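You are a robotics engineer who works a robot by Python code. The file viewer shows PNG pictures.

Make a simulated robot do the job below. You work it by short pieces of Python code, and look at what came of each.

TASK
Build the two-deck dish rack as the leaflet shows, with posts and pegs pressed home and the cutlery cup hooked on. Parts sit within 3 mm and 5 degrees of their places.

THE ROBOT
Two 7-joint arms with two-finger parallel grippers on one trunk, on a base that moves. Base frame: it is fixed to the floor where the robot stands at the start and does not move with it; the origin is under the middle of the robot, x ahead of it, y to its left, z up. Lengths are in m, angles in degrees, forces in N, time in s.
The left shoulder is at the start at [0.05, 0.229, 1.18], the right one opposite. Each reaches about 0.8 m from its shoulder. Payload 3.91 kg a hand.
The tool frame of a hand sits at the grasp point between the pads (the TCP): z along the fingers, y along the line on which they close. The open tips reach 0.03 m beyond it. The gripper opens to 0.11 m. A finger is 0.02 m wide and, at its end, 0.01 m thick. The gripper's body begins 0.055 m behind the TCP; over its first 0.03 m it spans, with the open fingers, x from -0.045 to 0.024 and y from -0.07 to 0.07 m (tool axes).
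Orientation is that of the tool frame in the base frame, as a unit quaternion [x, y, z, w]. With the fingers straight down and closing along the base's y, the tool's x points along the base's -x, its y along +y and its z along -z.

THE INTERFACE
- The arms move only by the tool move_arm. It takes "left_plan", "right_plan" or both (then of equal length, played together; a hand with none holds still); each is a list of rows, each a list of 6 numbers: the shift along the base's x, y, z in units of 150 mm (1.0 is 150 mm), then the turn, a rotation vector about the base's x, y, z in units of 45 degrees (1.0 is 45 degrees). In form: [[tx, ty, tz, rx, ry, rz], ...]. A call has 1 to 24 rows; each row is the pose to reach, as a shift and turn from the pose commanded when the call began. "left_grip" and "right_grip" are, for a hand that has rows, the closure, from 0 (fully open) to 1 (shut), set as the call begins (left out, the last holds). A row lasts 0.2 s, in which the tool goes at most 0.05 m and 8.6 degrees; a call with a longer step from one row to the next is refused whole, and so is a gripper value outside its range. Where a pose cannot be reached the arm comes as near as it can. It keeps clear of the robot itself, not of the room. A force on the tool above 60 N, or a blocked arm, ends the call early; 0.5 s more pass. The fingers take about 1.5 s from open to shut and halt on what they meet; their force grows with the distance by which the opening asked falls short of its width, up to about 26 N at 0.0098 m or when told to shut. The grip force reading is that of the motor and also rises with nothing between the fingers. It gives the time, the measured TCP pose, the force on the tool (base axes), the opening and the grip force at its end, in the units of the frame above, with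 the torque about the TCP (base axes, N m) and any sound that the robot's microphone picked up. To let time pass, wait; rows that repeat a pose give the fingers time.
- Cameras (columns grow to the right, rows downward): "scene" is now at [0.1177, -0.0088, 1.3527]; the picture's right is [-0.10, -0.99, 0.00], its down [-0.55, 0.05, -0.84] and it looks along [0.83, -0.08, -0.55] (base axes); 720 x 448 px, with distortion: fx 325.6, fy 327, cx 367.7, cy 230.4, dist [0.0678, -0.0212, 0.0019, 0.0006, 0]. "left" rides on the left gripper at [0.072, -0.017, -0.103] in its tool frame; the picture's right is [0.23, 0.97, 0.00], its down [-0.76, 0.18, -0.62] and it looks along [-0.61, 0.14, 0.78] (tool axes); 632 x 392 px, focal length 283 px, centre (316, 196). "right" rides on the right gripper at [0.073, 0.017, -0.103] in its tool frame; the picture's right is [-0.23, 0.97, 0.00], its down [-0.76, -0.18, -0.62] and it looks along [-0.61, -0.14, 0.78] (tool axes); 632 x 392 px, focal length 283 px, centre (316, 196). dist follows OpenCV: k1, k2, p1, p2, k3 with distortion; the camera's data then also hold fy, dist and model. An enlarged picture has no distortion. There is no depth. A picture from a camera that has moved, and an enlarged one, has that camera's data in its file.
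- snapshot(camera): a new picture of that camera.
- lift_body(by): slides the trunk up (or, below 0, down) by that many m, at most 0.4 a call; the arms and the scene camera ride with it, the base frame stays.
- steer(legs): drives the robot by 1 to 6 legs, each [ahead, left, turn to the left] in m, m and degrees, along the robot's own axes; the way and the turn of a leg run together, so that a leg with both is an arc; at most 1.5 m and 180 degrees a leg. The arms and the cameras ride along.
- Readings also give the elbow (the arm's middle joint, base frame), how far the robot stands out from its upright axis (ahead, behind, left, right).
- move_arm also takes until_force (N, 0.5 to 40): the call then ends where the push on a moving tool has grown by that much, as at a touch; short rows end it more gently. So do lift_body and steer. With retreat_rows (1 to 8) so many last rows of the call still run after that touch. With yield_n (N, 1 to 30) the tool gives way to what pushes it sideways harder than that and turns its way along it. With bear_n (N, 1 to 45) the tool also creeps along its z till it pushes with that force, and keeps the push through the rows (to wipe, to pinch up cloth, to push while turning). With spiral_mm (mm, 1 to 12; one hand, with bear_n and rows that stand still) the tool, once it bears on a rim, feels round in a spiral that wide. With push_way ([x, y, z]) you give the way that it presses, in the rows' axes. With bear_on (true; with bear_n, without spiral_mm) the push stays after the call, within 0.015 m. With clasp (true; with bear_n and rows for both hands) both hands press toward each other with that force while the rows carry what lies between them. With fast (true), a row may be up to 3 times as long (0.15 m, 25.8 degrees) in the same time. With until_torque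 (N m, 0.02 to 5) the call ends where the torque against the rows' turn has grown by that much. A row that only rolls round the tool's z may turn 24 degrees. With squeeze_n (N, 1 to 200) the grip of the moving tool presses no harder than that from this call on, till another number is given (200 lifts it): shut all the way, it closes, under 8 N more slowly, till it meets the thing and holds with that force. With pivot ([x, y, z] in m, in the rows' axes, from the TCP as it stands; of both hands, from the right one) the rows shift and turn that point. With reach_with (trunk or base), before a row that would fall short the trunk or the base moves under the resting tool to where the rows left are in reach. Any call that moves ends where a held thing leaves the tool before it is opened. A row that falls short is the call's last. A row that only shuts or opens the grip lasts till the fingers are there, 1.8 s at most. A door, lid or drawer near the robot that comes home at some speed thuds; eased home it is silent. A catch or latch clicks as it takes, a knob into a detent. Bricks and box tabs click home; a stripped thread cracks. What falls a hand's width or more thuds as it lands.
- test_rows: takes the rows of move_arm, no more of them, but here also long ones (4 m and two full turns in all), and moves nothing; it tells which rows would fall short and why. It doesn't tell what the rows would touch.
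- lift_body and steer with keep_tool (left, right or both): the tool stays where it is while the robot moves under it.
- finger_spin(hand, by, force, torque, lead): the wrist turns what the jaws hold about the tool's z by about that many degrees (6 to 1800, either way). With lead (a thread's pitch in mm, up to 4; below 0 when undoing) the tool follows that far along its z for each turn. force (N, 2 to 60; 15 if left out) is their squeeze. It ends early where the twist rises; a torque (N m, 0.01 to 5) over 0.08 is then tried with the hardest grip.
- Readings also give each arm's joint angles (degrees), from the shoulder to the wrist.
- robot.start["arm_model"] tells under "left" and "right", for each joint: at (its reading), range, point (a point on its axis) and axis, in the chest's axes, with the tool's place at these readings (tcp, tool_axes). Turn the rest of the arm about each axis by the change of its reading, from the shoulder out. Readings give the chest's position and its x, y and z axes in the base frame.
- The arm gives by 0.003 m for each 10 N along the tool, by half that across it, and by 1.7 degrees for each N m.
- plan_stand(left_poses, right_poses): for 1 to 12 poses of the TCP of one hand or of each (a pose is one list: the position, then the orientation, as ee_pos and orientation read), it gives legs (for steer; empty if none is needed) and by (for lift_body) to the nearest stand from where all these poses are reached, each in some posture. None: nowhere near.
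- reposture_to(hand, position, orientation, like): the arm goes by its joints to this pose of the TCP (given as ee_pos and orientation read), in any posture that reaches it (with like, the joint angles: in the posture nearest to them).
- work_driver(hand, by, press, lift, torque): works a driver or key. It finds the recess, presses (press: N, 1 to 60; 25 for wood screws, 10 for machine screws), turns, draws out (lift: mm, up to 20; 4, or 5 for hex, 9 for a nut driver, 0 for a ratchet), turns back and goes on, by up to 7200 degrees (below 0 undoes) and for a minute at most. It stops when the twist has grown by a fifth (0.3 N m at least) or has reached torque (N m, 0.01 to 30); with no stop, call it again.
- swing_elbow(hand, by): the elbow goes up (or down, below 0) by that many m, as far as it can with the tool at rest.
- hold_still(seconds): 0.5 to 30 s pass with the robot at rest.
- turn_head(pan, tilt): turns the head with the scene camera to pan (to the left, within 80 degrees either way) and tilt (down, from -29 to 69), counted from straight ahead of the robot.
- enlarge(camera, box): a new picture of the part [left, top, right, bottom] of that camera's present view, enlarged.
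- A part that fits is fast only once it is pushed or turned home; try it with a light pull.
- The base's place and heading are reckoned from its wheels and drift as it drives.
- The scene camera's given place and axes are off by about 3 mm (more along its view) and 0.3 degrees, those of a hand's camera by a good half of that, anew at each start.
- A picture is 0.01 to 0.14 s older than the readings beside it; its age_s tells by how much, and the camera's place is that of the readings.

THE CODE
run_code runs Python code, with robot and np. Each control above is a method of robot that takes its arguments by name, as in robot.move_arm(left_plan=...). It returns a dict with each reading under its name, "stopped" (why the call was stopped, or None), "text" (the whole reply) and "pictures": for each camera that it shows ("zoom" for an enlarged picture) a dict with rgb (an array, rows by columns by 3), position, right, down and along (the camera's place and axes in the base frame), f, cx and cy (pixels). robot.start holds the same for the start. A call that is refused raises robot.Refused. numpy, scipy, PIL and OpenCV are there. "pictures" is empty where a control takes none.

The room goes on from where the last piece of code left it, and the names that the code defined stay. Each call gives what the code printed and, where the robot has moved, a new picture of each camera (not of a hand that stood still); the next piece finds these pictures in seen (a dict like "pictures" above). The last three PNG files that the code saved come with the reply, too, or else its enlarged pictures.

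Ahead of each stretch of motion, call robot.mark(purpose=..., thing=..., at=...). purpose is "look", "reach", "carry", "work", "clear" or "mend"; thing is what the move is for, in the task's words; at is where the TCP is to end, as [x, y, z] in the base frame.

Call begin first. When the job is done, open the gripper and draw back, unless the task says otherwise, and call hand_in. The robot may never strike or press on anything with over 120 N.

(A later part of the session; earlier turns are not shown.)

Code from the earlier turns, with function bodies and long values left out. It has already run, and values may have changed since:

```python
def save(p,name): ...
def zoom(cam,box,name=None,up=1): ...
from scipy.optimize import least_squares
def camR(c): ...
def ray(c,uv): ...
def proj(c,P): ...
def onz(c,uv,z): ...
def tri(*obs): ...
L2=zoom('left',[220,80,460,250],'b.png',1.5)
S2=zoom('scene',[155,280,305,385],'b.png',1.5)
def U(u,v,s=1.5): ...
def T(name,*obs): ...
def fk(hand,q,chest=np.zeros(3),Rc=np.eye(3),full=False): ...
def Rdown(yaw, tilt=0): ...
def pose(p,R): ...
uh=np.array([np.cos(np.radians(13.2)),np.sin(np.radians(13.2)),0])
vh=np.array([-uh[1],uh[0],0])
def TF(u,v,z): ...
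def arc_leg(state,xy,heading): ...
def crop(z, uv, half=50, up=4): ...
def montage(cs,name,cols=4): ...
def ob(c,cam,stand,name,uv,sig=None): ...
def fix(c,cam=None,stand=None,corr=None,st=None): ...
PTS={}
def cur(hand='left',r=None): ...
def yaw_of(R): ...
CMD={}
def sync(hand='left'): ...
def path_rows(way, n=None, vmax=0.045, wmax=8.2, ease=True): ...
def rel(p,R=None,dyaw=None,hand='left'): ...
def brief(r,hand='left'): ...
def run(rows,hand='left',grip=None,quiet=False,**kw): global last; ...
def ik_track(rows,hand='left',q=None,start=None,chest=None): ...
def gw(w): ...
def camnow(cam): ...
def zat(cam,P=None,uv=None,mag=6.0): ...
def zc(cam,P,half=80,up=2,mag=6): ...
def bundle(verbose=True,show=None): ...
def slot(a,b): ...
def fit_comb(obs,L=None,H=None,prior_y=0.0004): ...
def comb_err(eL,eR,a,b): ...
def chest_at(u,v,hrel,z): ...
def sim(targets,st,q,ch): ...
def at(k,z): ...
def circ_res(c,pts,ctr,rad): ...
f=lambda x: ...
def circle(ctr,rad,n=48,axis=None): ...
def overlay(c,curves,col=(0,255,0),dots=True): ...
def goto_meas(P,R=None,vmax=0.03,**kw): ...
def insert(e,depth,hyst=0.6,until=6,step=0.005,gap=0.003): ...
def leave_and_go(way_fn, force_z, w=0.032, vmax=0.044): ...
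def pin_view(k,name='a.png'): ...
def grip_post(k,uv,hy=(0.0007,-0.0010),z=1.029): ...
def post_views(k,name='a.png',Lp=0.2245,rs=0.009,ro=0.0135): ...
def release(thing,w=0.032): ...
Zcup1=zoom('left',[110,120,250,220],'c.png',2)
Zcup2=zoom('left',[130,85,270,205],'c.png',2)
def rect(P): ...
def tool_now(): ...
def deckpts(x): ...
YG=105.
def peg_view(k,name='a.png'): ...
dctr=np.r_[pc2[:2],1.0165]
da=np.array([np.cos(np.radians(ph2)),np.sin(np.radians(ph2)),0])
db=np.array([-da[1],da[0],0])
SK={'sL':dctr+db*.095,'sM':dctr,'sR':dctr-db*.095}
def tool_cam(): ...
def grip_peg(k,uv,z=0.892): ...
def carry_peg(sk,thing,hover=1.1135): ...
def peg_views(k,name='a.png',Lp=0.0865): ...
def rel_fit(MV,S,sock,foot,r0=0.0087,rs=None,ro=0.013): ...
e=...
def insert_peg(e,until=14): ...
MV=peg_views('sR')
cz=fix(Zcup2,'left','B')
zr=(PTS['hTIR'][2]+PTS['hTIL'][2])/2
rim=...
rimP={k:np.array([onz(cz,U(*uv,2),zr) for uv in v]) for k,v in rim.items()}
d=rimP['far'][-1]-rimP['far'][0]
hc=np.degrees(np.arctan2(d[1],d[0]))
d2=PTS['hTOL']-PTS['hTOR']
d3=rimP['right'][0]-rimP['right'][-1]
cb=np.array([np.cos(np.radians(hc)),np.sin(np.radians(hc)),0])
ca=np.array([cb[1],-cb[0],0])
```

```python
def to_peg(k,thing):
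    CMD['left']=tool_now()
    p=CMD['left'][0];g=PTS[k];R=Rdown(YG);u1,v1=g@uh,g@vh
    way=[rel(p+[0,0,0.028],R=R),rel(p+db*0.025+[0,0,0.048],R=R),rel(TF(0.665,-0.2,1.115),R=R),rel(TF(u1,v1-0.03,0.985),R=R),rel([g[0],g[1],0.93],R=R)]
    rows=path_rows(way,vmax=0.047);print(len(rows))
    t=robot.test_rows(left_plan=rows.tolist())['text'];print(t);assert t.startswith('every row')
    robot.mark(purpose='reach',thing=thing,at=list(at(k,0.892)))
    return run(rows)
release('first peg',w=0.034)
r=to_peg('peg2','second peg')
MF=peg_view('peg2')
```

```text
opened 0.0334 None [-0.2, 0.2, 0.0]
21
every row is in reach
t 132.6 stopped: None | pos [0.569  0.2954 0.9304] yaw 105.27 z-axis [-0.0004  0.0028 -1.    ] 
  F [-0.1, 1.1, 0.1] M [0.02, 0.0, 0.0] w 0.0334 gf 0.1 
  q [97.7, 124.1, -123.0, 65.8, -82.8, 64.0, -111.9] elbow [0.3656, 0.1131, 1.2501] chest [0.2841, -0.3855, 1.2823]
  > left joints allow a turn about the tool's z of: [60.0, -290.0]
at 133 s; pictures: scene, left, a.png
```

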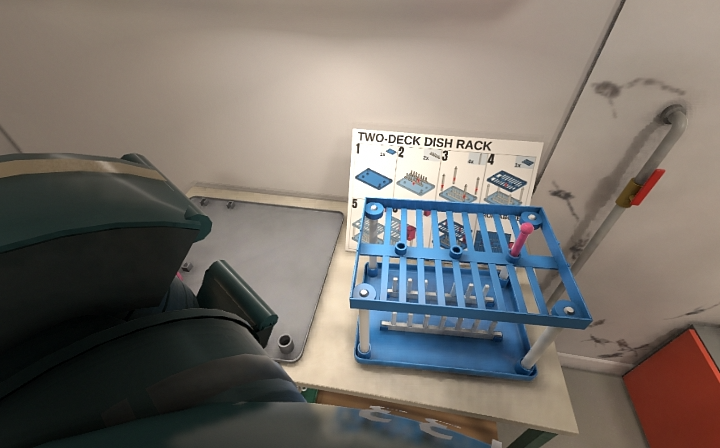

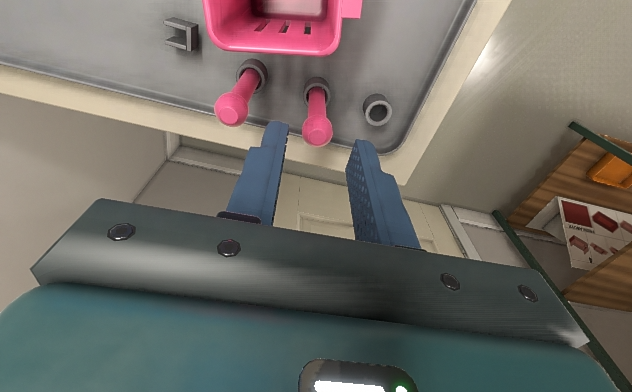

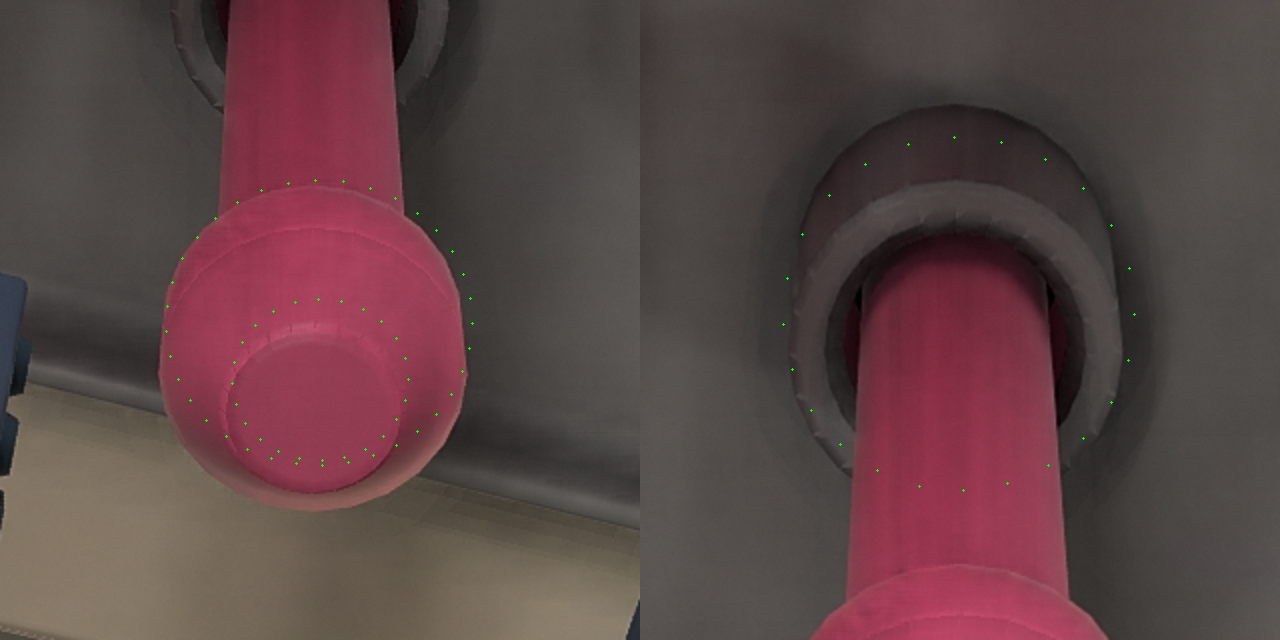

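```python
r=grip_peg('peg2',(314,413))
assert 0.015<r['left_gripper_width']<0.019
CMD['left']=tool_now()
r=carry_peg('sM','second peg',hover=1.112)
MV=peg_views('sM',Lp=0.085)
```

```text
shift mm [ -0.4282   1.2423 -38.4841]
None [0.5694 0.2956 0.8909] [0.5, 0.1, -0.1]
t 134.5 stopped: None | pos [0.5695 0.2956 0.8911] yaw 105.27 z-axis [-0.0004  0.0028 -1.    ] 
  F [-0.7, -0.2, 0.0] M [0.01, -0.02, -0.02] w 0.0165 gf 26.0 
  q [104.8, 121.9, -133.2, 60.1, -81.2, 59.7, -114.3] elbow [0.3824, 0.1163, 1.2252] chest [0.2842, -0.3855, 1.2823]
  > left_mean force: [-0.07, -0.06, 0.24]
  > right_mean force: [-0.13, -0.11, 0.2]
  > left joints allow a turn about the tool's z of: [50.0, -310.0]
avg pos [0.5697 0.2958 0.8912] cmd [0.57   0.2959 0.8915]
20
every row is in reach
t 138.9 stopped: None | pos [ 0.7905 -0.3647  1.1107] yaw 104.79 z-axis [ 0.0004 -0.0028 -1.    ] 
  F [-0.6, -0.3, -0.2] M [0.02, -0.03, 0.02] w 0.0165 gf 25.8 
  q [81.0, 45.4, -73.8, 101.9, -94.2, 100.7, 1.5] elbow [0.7057, -0.0808, 1.2473] chest [0.2826, -0.3852, 1.2757]
  > left joints allow a turn about the tool's z of: [170.0, -170.0]
at 139 s; pictures: scene, left, a.png
```

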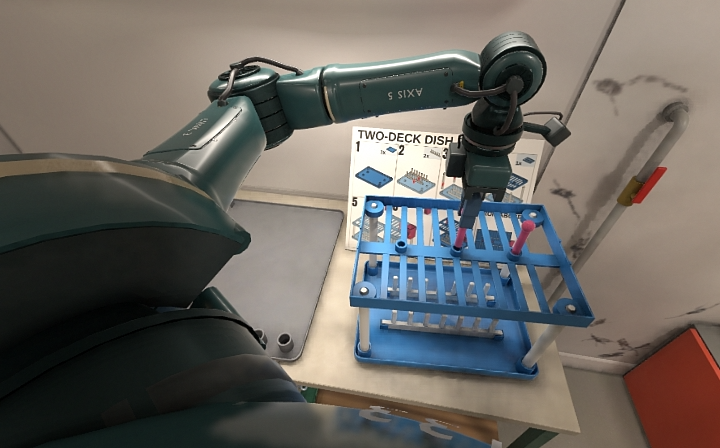

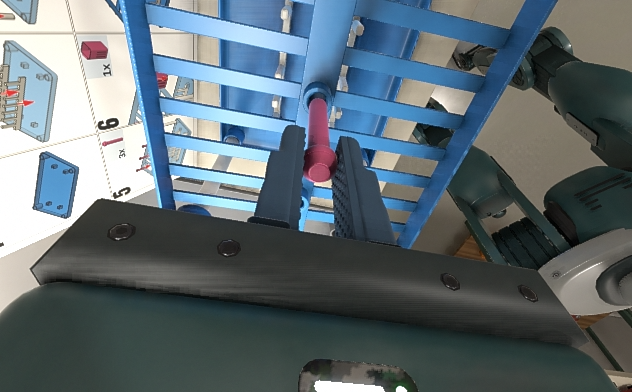

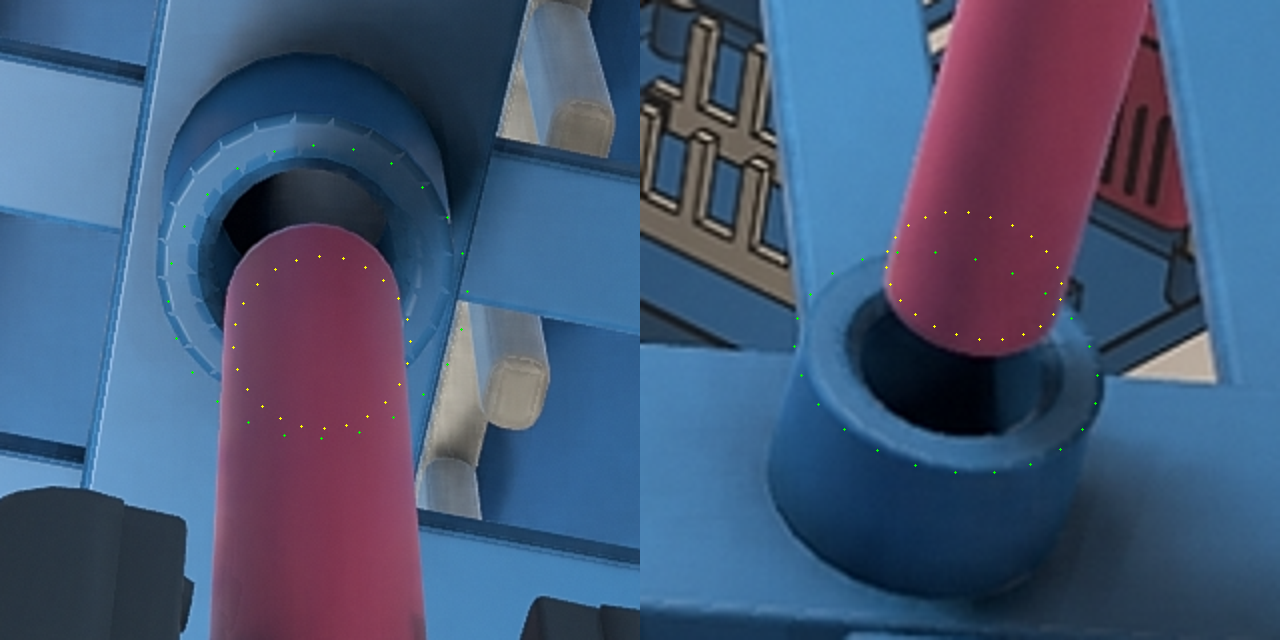

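```python
e=rel_fit(MV,SK['sM'],
 [[(158,260),(170,200),(205,152),(255,122),(305,113),(370,128),(425,175),(454,255),(443,315),(410,365),(175,330),(218,378)],[(803,330),(815,290),(860,260),(820,392),(870,442),(930,468),(990,472),(1060,448),(1102,385),(1088,340)]],
 [[(226,295),(240,262),(272,235),(315,223),(358,234),(388,262),(401,298)],[(885,285),(893,312),(925,340),(975,356),(1010,354),(1042,340),(1058,315)]],r0=0.0059,ro=0.0105)
assert np.linalg.norm(e[:2])<0.003
robot.mark(purpose='work',thing='second peg',at=[SK['sM'][0],SK['sM'][1],1.088])
r=insert_peg(e)
```

```text
left socket off [ 1.84 -1.59] r 10.35 res 0.09
scene socket off [ 0.25 -0.24] r 10.42 res 0.26
foot - socket mm [-0.64 -0.04  7.62] r 5.94 res 0.14
t 141.5 stopped: stopped in row 10 (left hand): the force on the tool changed by as much as was asked; the commanded pose now lies on the row's line, as far along as the tool got | pos [ 0.7907 -0.3655  1.0904] yaw 104.79 z-axis [ 0.0004 -0.0028 -1.    ] 
  F [-0.8, 1.1, 1.3] M [0.0, 0.01, -0.01] w 0.0165 gf 26.2 
  q [78.9, 45.6, -74.8, 101.8, -96.1, 98.6, 1.2] elbow [0.7, -0.0839, 1.2374] chest [0.2824, -0.3853, 1.2756]
  > left joints allow a turn about the tool's z of: [170.0, -170.0]
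  > heard: snap
  > stopped in row 10 (left hand): the force on the tool changed by as much as was asked; the commanded pose now lies on the row's line, as far along as the tool got
below rim mm 12.8 moved [  0.0983  -0.1185 -20.4145]
at 141 s; pictures: scene, left
```

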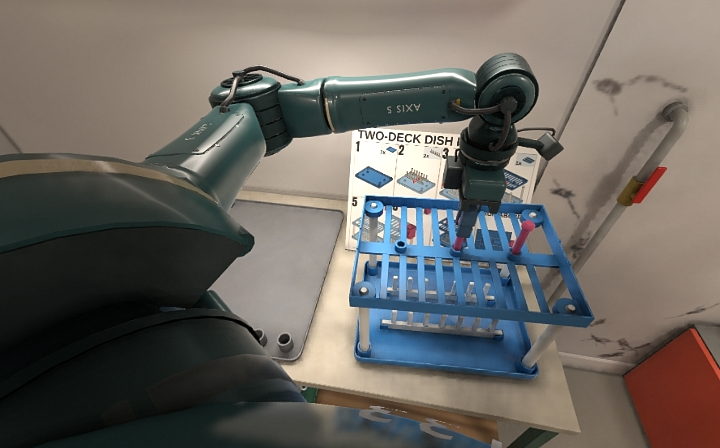

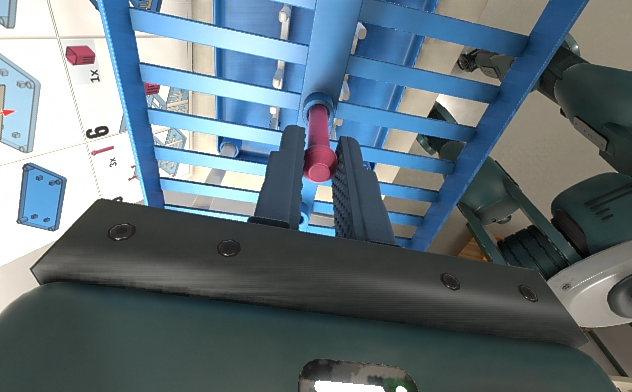

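```python
release('second peg',w=0.034)
r=to_peg('peg3','third peg')
MF=peg_view('peg3')
def peg_check(keys,name='b.png',h=0.066):
    cs=[]
    for k in keys:
        c=zc('scene',SK[k]+[0,0,0.03],160,2,mag=5)
        cs.append(overlay(c,[circle(SK[k],.0105,24),circle(SK[k]+[0,0,h],.005,16)]))
    return montage(cs,name,len(keys))
MP=peg_check(['sM','sR'])
```

```text
opened 0.0334 None [-0.5, 0.1, 0.4]
19
every row is in reach
t 146.3 stopped: None | pos [0.6187 0.3064 0.9302] yaw 105.11 z-axis [-0.0012 -0.0016 -1.    ] 
  F [-1.2, -0.1, 0.0] M [0.01, 0.0, 0.01] w 0.0334 gf 0.1 
  q [92.4, 112.4, -126.3, 55.5, -69.8, 62.0, -114.9] elbow [0.4281, 0.1202, 1.2573] chest [0.2833, -0.3844, 1.2719]
  > left joints allow a turn about the tool's z of: [50.0, -300.0]
at 146 s; pictures: scene, left, a.png, b.png
```

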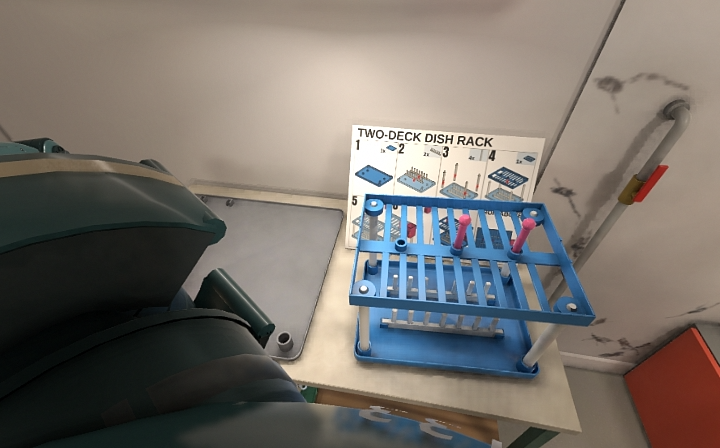

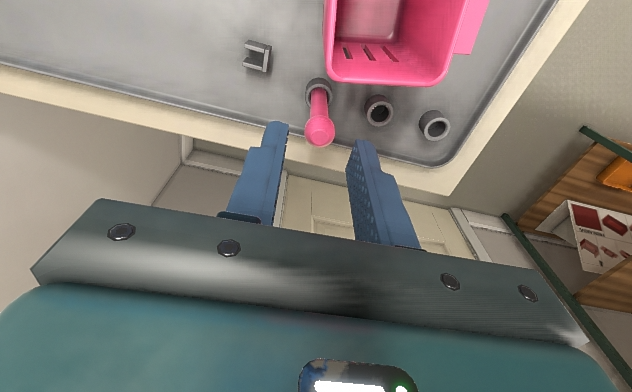

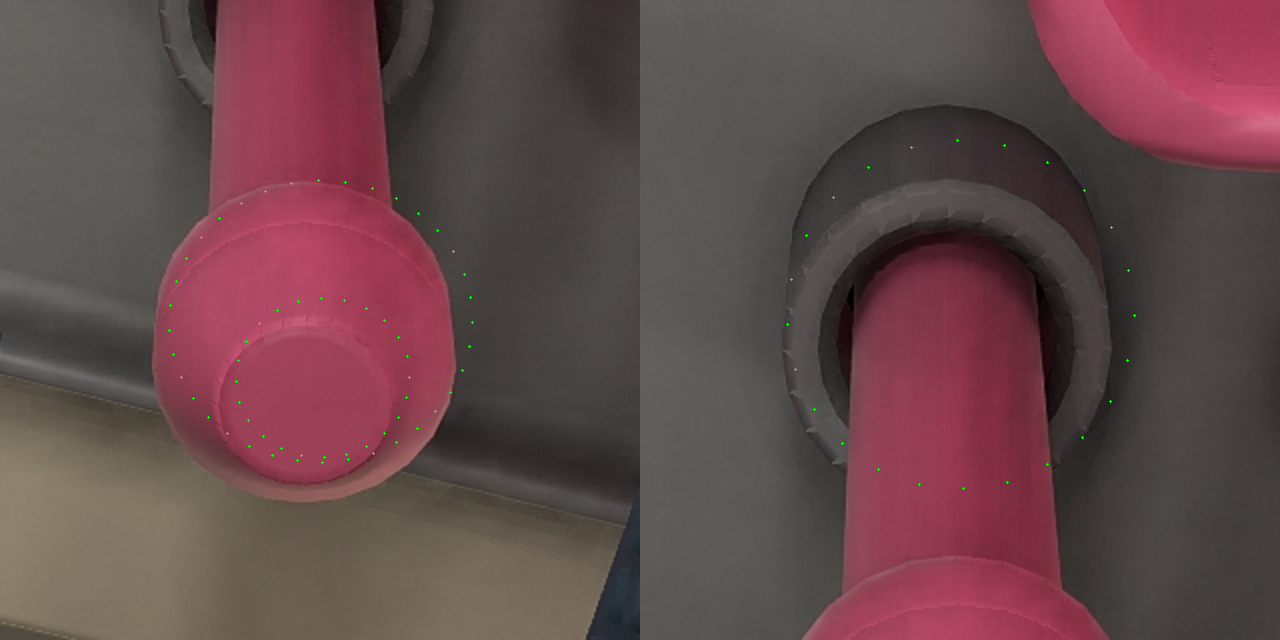

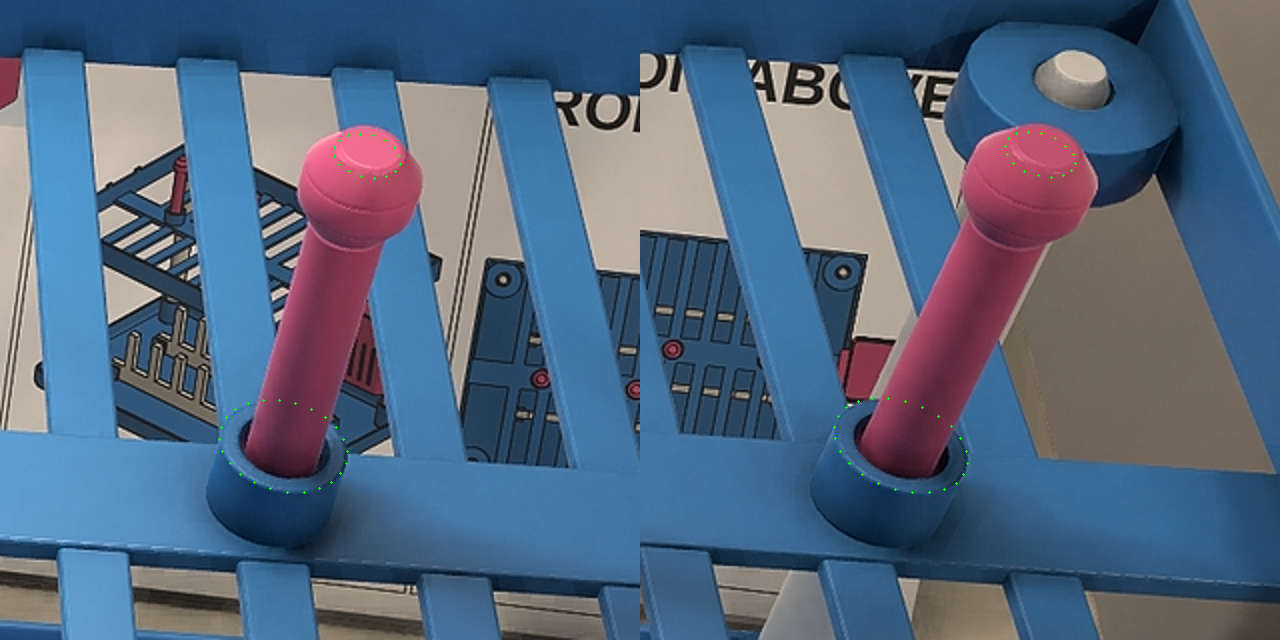

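```python
Zcup3=zoom('left',[310,0,510,110],'c.png',2);Zcup3['cam']='left'
r=grip_peg('peg3',(305,404))
assert 0.015<r['left_gripper_width']<0.019
CMD['left']=tool_now()
r=carry_peg('sL','third peg',hover=1.113)
MV=peg_views('sL',Lp=0.086)
```

```text
shift mm [ -1.5872   0.7008 -38.5068]
None [0.619  0.3066 0.8922] [-0.1, 0.4, 0.5]
t 148.2 stopped: None | pos [0.6185 0.3063 0.8917] yaw 105.27 z-axis [-0.0012 -0.0016 -1.    ] 
  F [0.0, 0.4, -0.3] M [-0.02, -0.04, -0.02] w 0.0165 gf 26.2 
  q [102.4, 109.3, -142.4, 49.8, -64.1, 57.2, -118.5] elbow [0.4436, 0.1152, 1.2371] chest [0.2833, -0.3844, 1.2719]
  > left_mean force: [0.08, 0.02, -0.15]
  > right_mean force: [-0.3, 0.22, -0.02]
  > left joints allow a turn about the tool's z of: [50.0, -300.0]
avg pos [0.6182 0.3068 0.8925] cmd [0.6179 0.3066 0.8915]
18
every row is in reach
t 152.3 stopped: None | pos [ 0.7641 -0.2734  1.1126] yaw 105.11 z-axis [ 0.004  0.002 -1.   ] 
  F [0.1, -0.4, 0.0] M [-0.03, -0.01, 0.0] w 0.0165 gf 26.1 
  q [72.4, 61.9, -63.4, 115.3, -93.0, 103.4, -2.2] elbow [0.6573, 0.0001, 1.2359] chest [0.2831, -0.3849, 1.275]
  > left joints allow a turn about the tool's z of: [170.0, -170.0]
at 152 s; pictures: scene, left, c.png, a.png
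```

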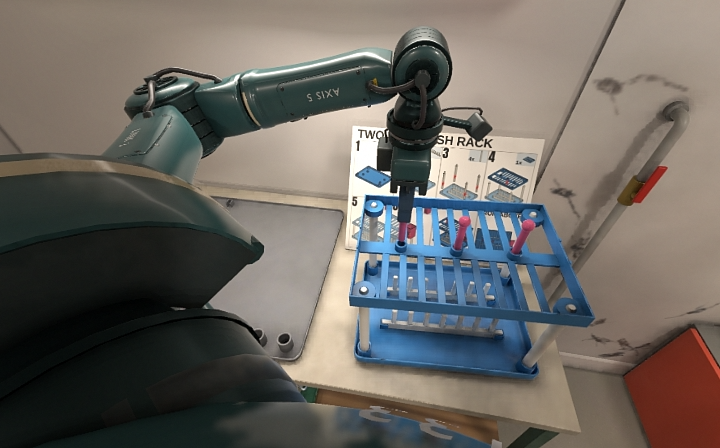

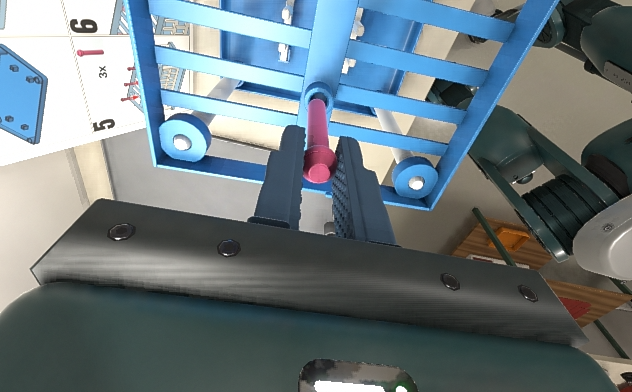

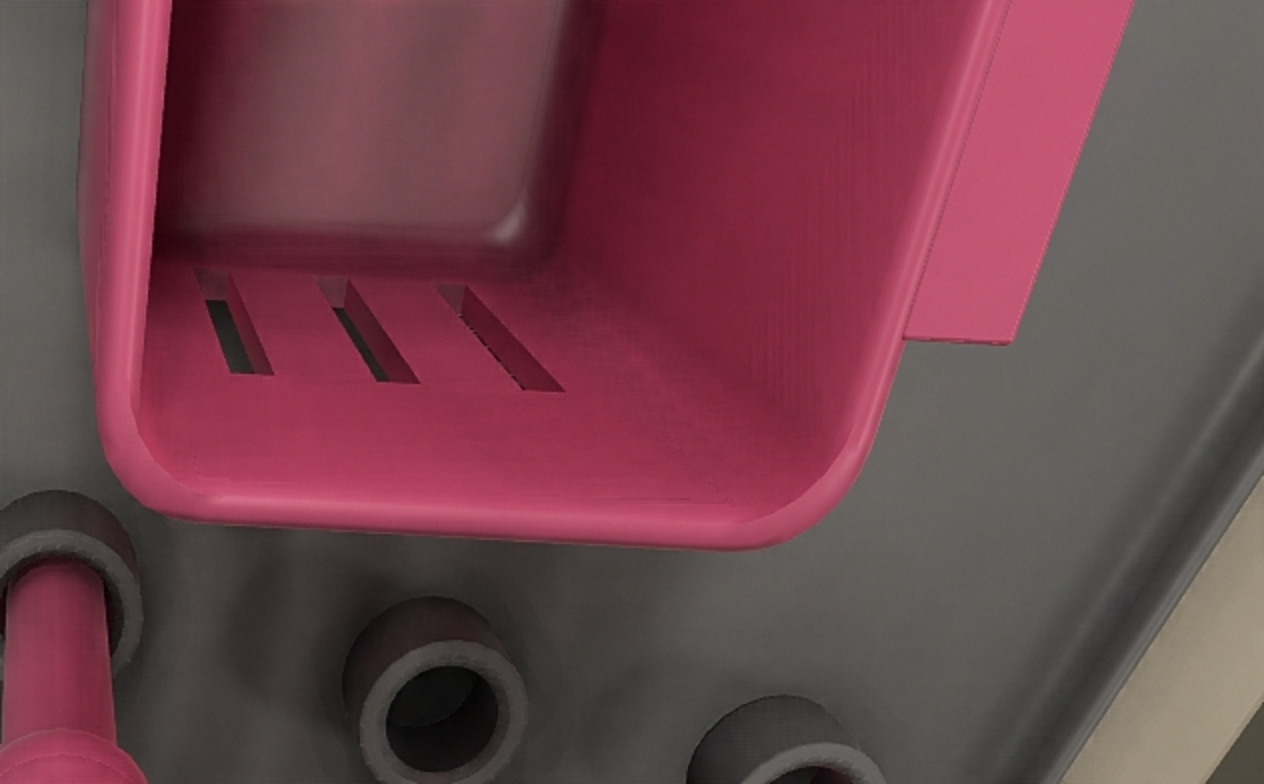

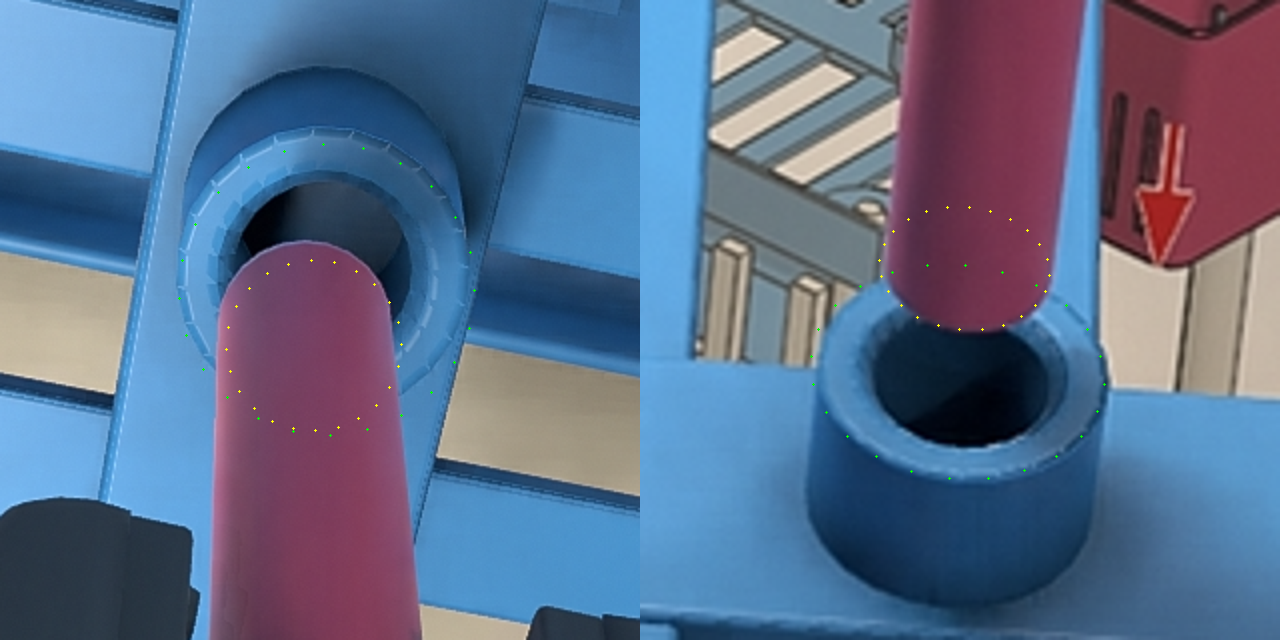

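```python
e=rel_fit(MV,SK['sL'],
 [[(177,270),(188,210),(225,160),(275,133),(320,126),(390,141),(440,187),(469,270),(458,330),(425,378),(190,335),(214,370)],[(817,365),(830,320),(870,290),(833,420),(885,462),(945,480),(1005,477),(1070,448),(1107,385),(1092,335)]],
 [[(219,310),(233,277),(265,251),(307,240),(348,251),(377,278),(390,315)],[(886,265),(894,293),(925,320),(970,332),(1005,328),(1035,312),(1051,285)]],r0=0.0059,ro=0.0105)
assert np.linalg.norm(e[:2])<0.003
robot.mark(purpose='work',thing='third peg',at=[SK['sL'][0],SK['sL'][1],1.088])
r=insert_peg(e)
rimR=np.r_[(dctr-db*0.1695)[:2],1.022]
cS=zc('scene',rimR,190,2,mag=5);save(overlay(cS,[rimR+da*np.linspace(-.03,.03,13)[:,None]]),'a.png')
cR=zc('right',rimR,190,2,mag=3);save(overlay(cR,[rimR+da*np.linspace(-.03,.03,13)[:,None]]),'b.png')
```

```text
left socket off [ 0.94 -1.01] r 10.44 res 0.17
scene socket off [-0.21 -0.29] r 10.36 res 0.18
foot - socket mm [1.14 0.52 9.32] r 5.85 res 0.12
t 154.7 stopped: stopped in row 10 (left hand): the force on the tool changed by as much as was asked; the commanded pose now lies on the row's line, as far along as the tool got | pos [ 0.7623 -0.2745  1.0911] yaw 105.11 z-axis [-0.0016  0.0012 -1.    ] 
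  F [0.5, 1.3, 2.0] M [-0.02, 0.0, -0.01] w 0.0165 gf 26.1 
  q [69.6, 62.3, -64.5, 115.7, -95.4, 100.6, -2.4] elbow [0.6546, 0.0016, 1.2245] chest [0.283, -0.3849, 1.2749]
  > left joints allow a turn about the tool's z of: [170.0, -170.0]
  > heard: snap
  > stopped in row 10 (left hand): the force on the tool changed by as much as was asked; the commanded pose now lies on the row's line, as far along as the tool got
below rim mm 11.3 moved [ -2.2237  -0.3512 -20.6589]
at 155 s; pictures: scene, left, a.png, b.png
```

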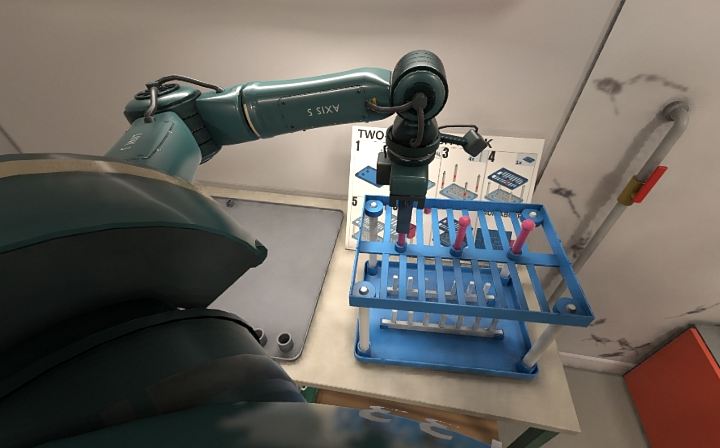

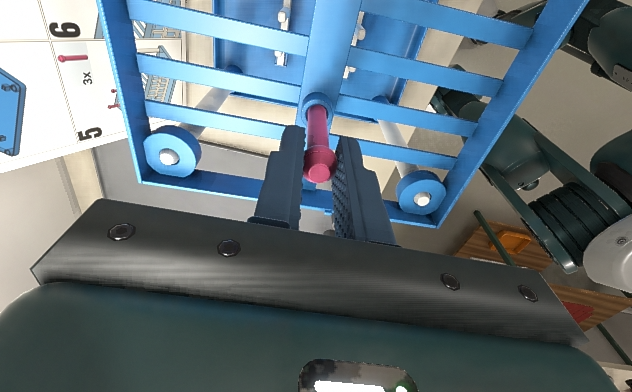

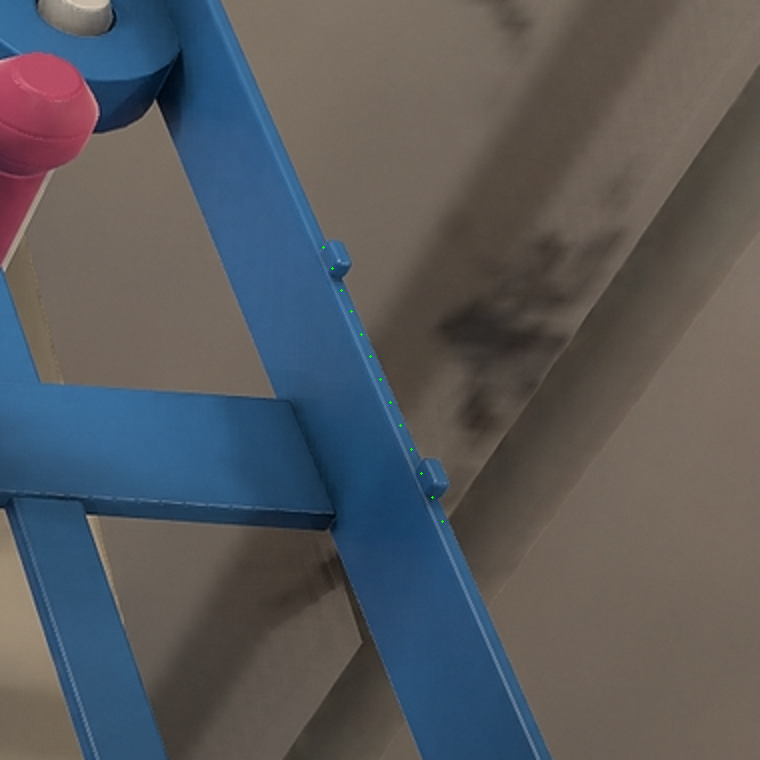

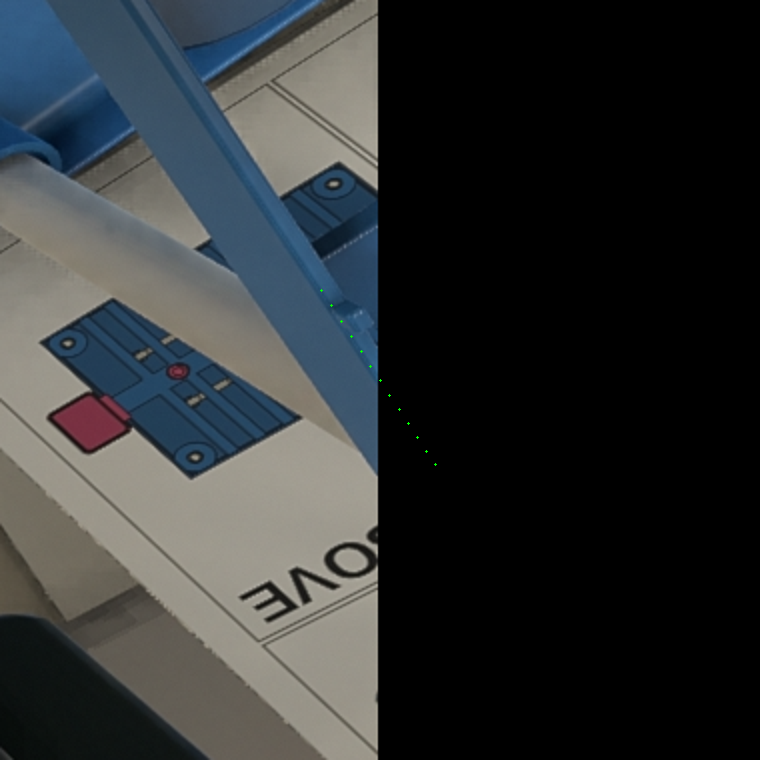

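```python
cSrim=cS
release('third peg',w=0.034)
CMD['left']=tool_now()
cupc=ca*0.6654+cb*(-0.052);YC=hc+90.0;print(cupc,YC)
p=CMD['left'][0]
way=[rel(p+[0,0,0.028],dyaw=0),rel(p+db*0.025+[0,0,0.048],dyaw=5),rel(TF(0.67,-0.17,1.11),R=Rdown(150)),rel([cupc[0]+0.004,cupc[1]-0.02,0.99],R=Rdown(YC-6)),rel([cupc[0],cupc[1],0.945],R=Rdown(YC))]
rows=path_rows(way,vmax=0.045);print(len(rows))
t=robot.test_rows(left_plan=rows.tolist())['text'];print(t);assert t.startswith('every row')
robot.mark(purpose='reach',thing='cutlery cup',at=[cupc[0],cupc[1],0.904])
r=run(rows,grip=gw(0.094))
def cup_model(ctr,yaw,ztop):
    # yaw: heading from the cup's middle toward its hook
    a=np.array([np.cos(np.radians(yaw)),np.sin(np.radians(yaw)),0]);b=np.array([-a[1],a[0],0]);o=np.r_[ctr[:2],ztop]
    L=lambda p0,p1,n=8:np.linspace(p0,p1,n)
    P=lambda x,y,z=0:o+a*x+b*y+[0,0,z]
    w,d=.035,.028
    return [L(P(d,-w+.008),P(d,w-.008)),L(P(-d,-w+.008),P(-d,w-.008)),L(P(-d+.008,w),P(d-.008,w)),L(P(-d+.008,-w),P(d-.008,-w)),L(P(d+.0074,-.02),P(d+.0074,.02)),L(P(d,-.02),P(d+.0074,-.02),3),L(P(d,.02),P(d+.0074,.02),3)]
Zc=zoom('left',[220,70,420,215]);Zc['cam']='left'
c=crop(Zc,(316,196),316,2);c['rgb']=c['rgb'][240:1024];c['cy']-=240
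save(overlay(c,cup_model(cupc,YC,0.8963)),'a.png');Cc=c
MP=peg_check(['sL','sM','sR'],h=0.067)
```

```text
opened 0.0334 None [0.2, -0.5, 0.2]
[0.6255 0.2328 0.    ] 204.88013591749836
16
every row is in reach
t 158.8 stopped: None | pos [0.6255 0.2338 0.9425] yaw -154.93 z-axis [-0.0035 -0.0028 -1.    ] 
  F [-0.4, 0.2, -0.2] M [0.0, 0.01, -0.03] w 0.0942 gf 0.1 
  q [75.1, 117.2, -114.2, 79.3, -73.7, 55.2, 2.1] elbow [0.4057, 0.1222, 1.302] chest [0.2839, -0.3848, 1.2762]
  > left joints allow a turn about the tool's z of: [170.0, -240.0]
at 159 s; pictures: scene, left, a.png, b.png
```

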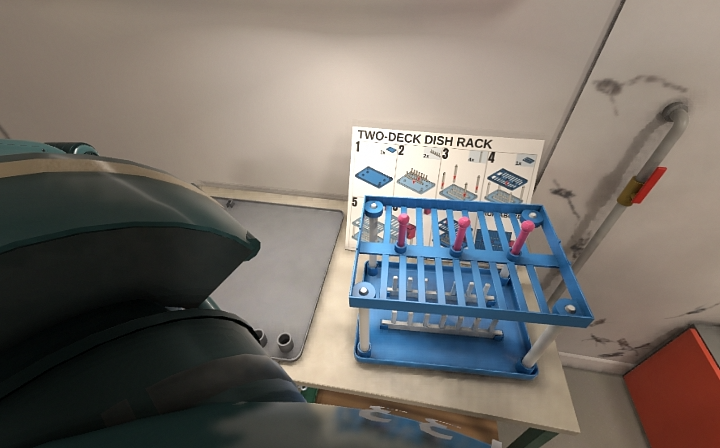

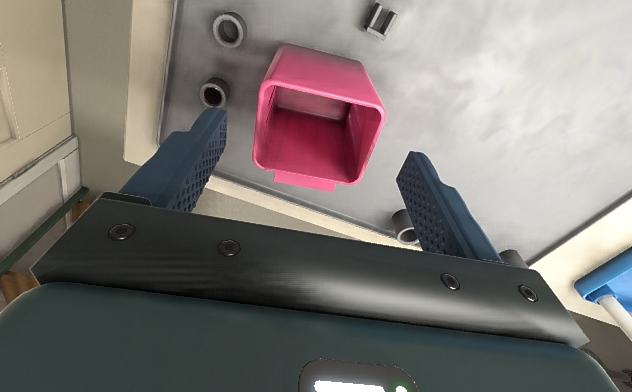

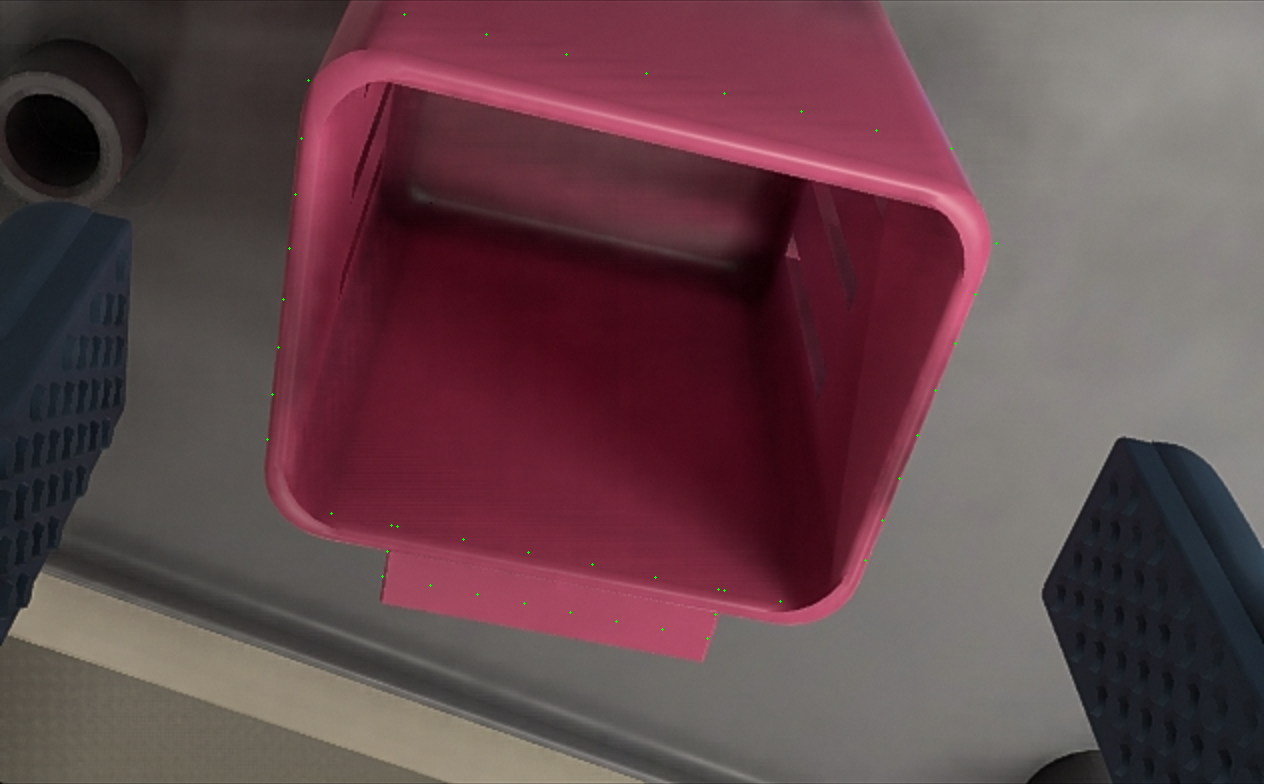

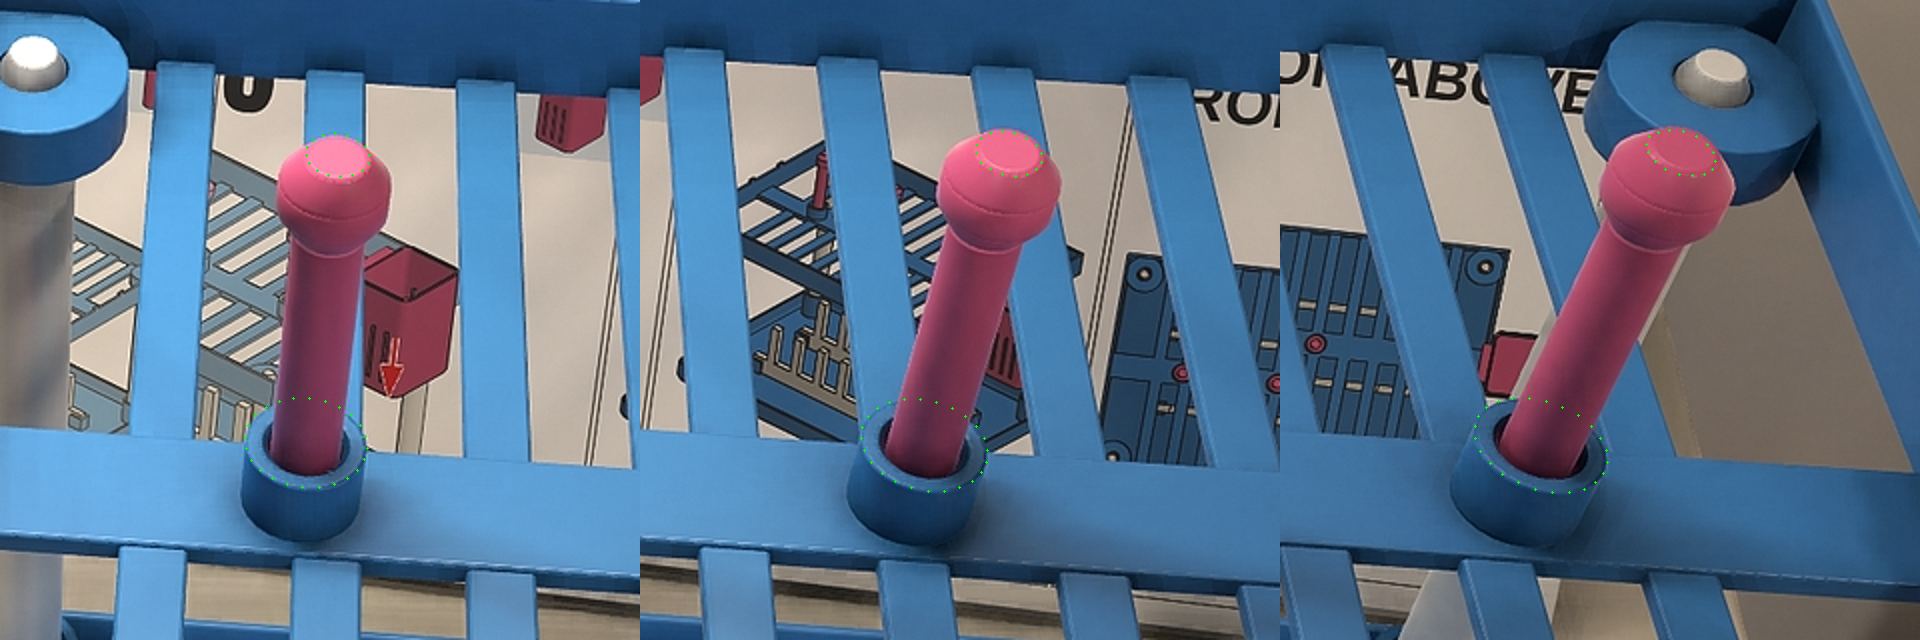

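```python
for n,o in {'hTOR':[(Cc,'left',None,(703,661)),(Zcup1,'left','B',U(726,557,2)),(Zcup2,'left','B',U(676,457,2))],
 'hTOL':[(Cc,'left',None,(382,602)),(Zcup3,'left',None,U(1012,343,2)),(Zcup2,'left','B',U(658,645,2))],
 'hTIR':[(Cc,'left',None,(717,611)),(Zcup1,'left','B',U(673,548,2)),(Zcup2,'left','B',U(629,448,2))],
 'hTIL':[(Cc,'left',None,(389,551)),(Zcup3,'left',None,U(904,338,2)),(Zcup2,'left','B',U(612,637,2))]}.items():
    P,e_=tri(*[(fix(c,cam,st),uv) for c,cam,st,uv in o]);print(n,P,e_,round(P@ca,4),round(P@cb,4))
cf=fix(Cc);pcam,R=tool_cam()
for zt in (0.8965,0.898,0.8995):
    print('z',zt)
    for n,uv in [('TOL',(382,602)),('TOR',(703,661)),('TIL',(389,551)),('TIR',(717,611)),('Lw1',(301,130)),('Lw2',(267,450)),('Rw1',(985,275)),('Rw2',(862,580)),('back1',(420,58)),('back2',(900,176))]:
        print('  ',n,(R.T@(onz(cf,uv,zt)-pcam)*1e3).round(1),end='')
    print()
print(pcam,cur()[0],CMD['left'][0])
```

```text
hTOR [0.6015 0.1989 0.8986] [1.34, 0.2, 1.14] 0.6294 -0.0726
hTOL [0.5847 0.2351 0.8986] [1.13, 0.65, 0.98] 0.6294 -0.0328
hTIR [0.6081 0.2026 0.8987] [1.14, 0.16, 1.0] 0.6369 -0.0721
hTIL [0.5916 0.2385 0.8991] [1.13, 0.64, 0.86] 0.6371 -0.0326
z 0.8965
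   TOL [-38.8 -20.2  47.5]   TOR [-38.6  19.7  47.6]   TIL [-31.3 -20.4  47.5]   TIR [-30.9  19.3  47.6]   Lw1 [ 15.4 -35.6  47.3]   Lw2 [-21.  -35.5  47.4]   Rw1 [16.7 34.6 47.4]   Rw2 [-22.6  34.9  47.6]   back1 [ 24.7 -25.5  47.3]   back2 [24.4 22.5 47.4]
z 0.898
   TOL [-37.7 -20.1  46. ]   TOR [-37.5  19.3  46.1]   TIL [-30.3 -20.4  46. ]   TIR [-29.9  18.9  46.1]   Lw1 [ 16.  -35.5  45.8]   Lw2 [-20.1 -35.4  45.9]   Rw1 [17.2 34.1 45.9]   Rw2 [-21.6  34.3  46.1]   back1 [ 25.2 -25.4  45.8]   back2 [24.9 22.1 45.9]
z 0.8995
   TOL [-36.6 -20.1  44.5]   TOR [-36.4  19.   44.6]   TIL [-29.2 -20.3  44.5]   TIR [-28.8  18.6  44.6]   Lw1 [ 16.5 -35.3  44.3]   Lw2 [-19.1 -35.2  44.4]   Rw1 [17.8 33.5 44.4]   Rw2 [-20.7  33.8  44.6]   back1 [ 25.7 -25.3  44.3]   back2 [25.4 21.7 44.4]
[0.6257 0.2324 0.9439] [0.6255 0.2338 0.9425] [0.6255 0.2328 0.945 ]
at 159 s; pictures: none, as the robot has not moved
```

```python
d=R@np.array([-0.0026-0.003,-0.0006,0]);d[2]=0.908-tool_now()[0][2]
r=run(path_rows([np.r_[d,0,0,0]],vmax=0.022),quiet=True);print(r['stopped'],r['left_force'])
r=run([[0]*6],grip=1.0,squeeze_n=18)
Zc=zoom('left',[220,100,430,240],'a.png',2);Zc['cam']='left'
GR=tool_now();print(GR[0])
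```

```text
None [0.4, -0.1, -0.5]
t 161.2 stopped: None | pos [0.621  0.2301 0.9078] yaw -155.04 z-axis [-0.002  -0.0004 -1.    ] 
  F [-0.2, -0.4, -0.3] M [0.02, 0.0, -0.02] w 0.0693 gf 16.6 
  q [77.2, 114.1, -122.6, 77.2, -71.0, 48.9, 0.9] elbow [0.4165, 0.1206, 1.2876] chest [0.2839, -0.3849, 1.2762]
  > left_mean force: [-0.07, -0.02, 0.12]
  > right_mean force: [-0.33, -0.11, 0.08]
  > left joints allow a turn about the tool's z of: [170.0, -180.0]
[0.6211 0.2306 0.9081]
at 161 s; pictures: scene, left, a.png
```

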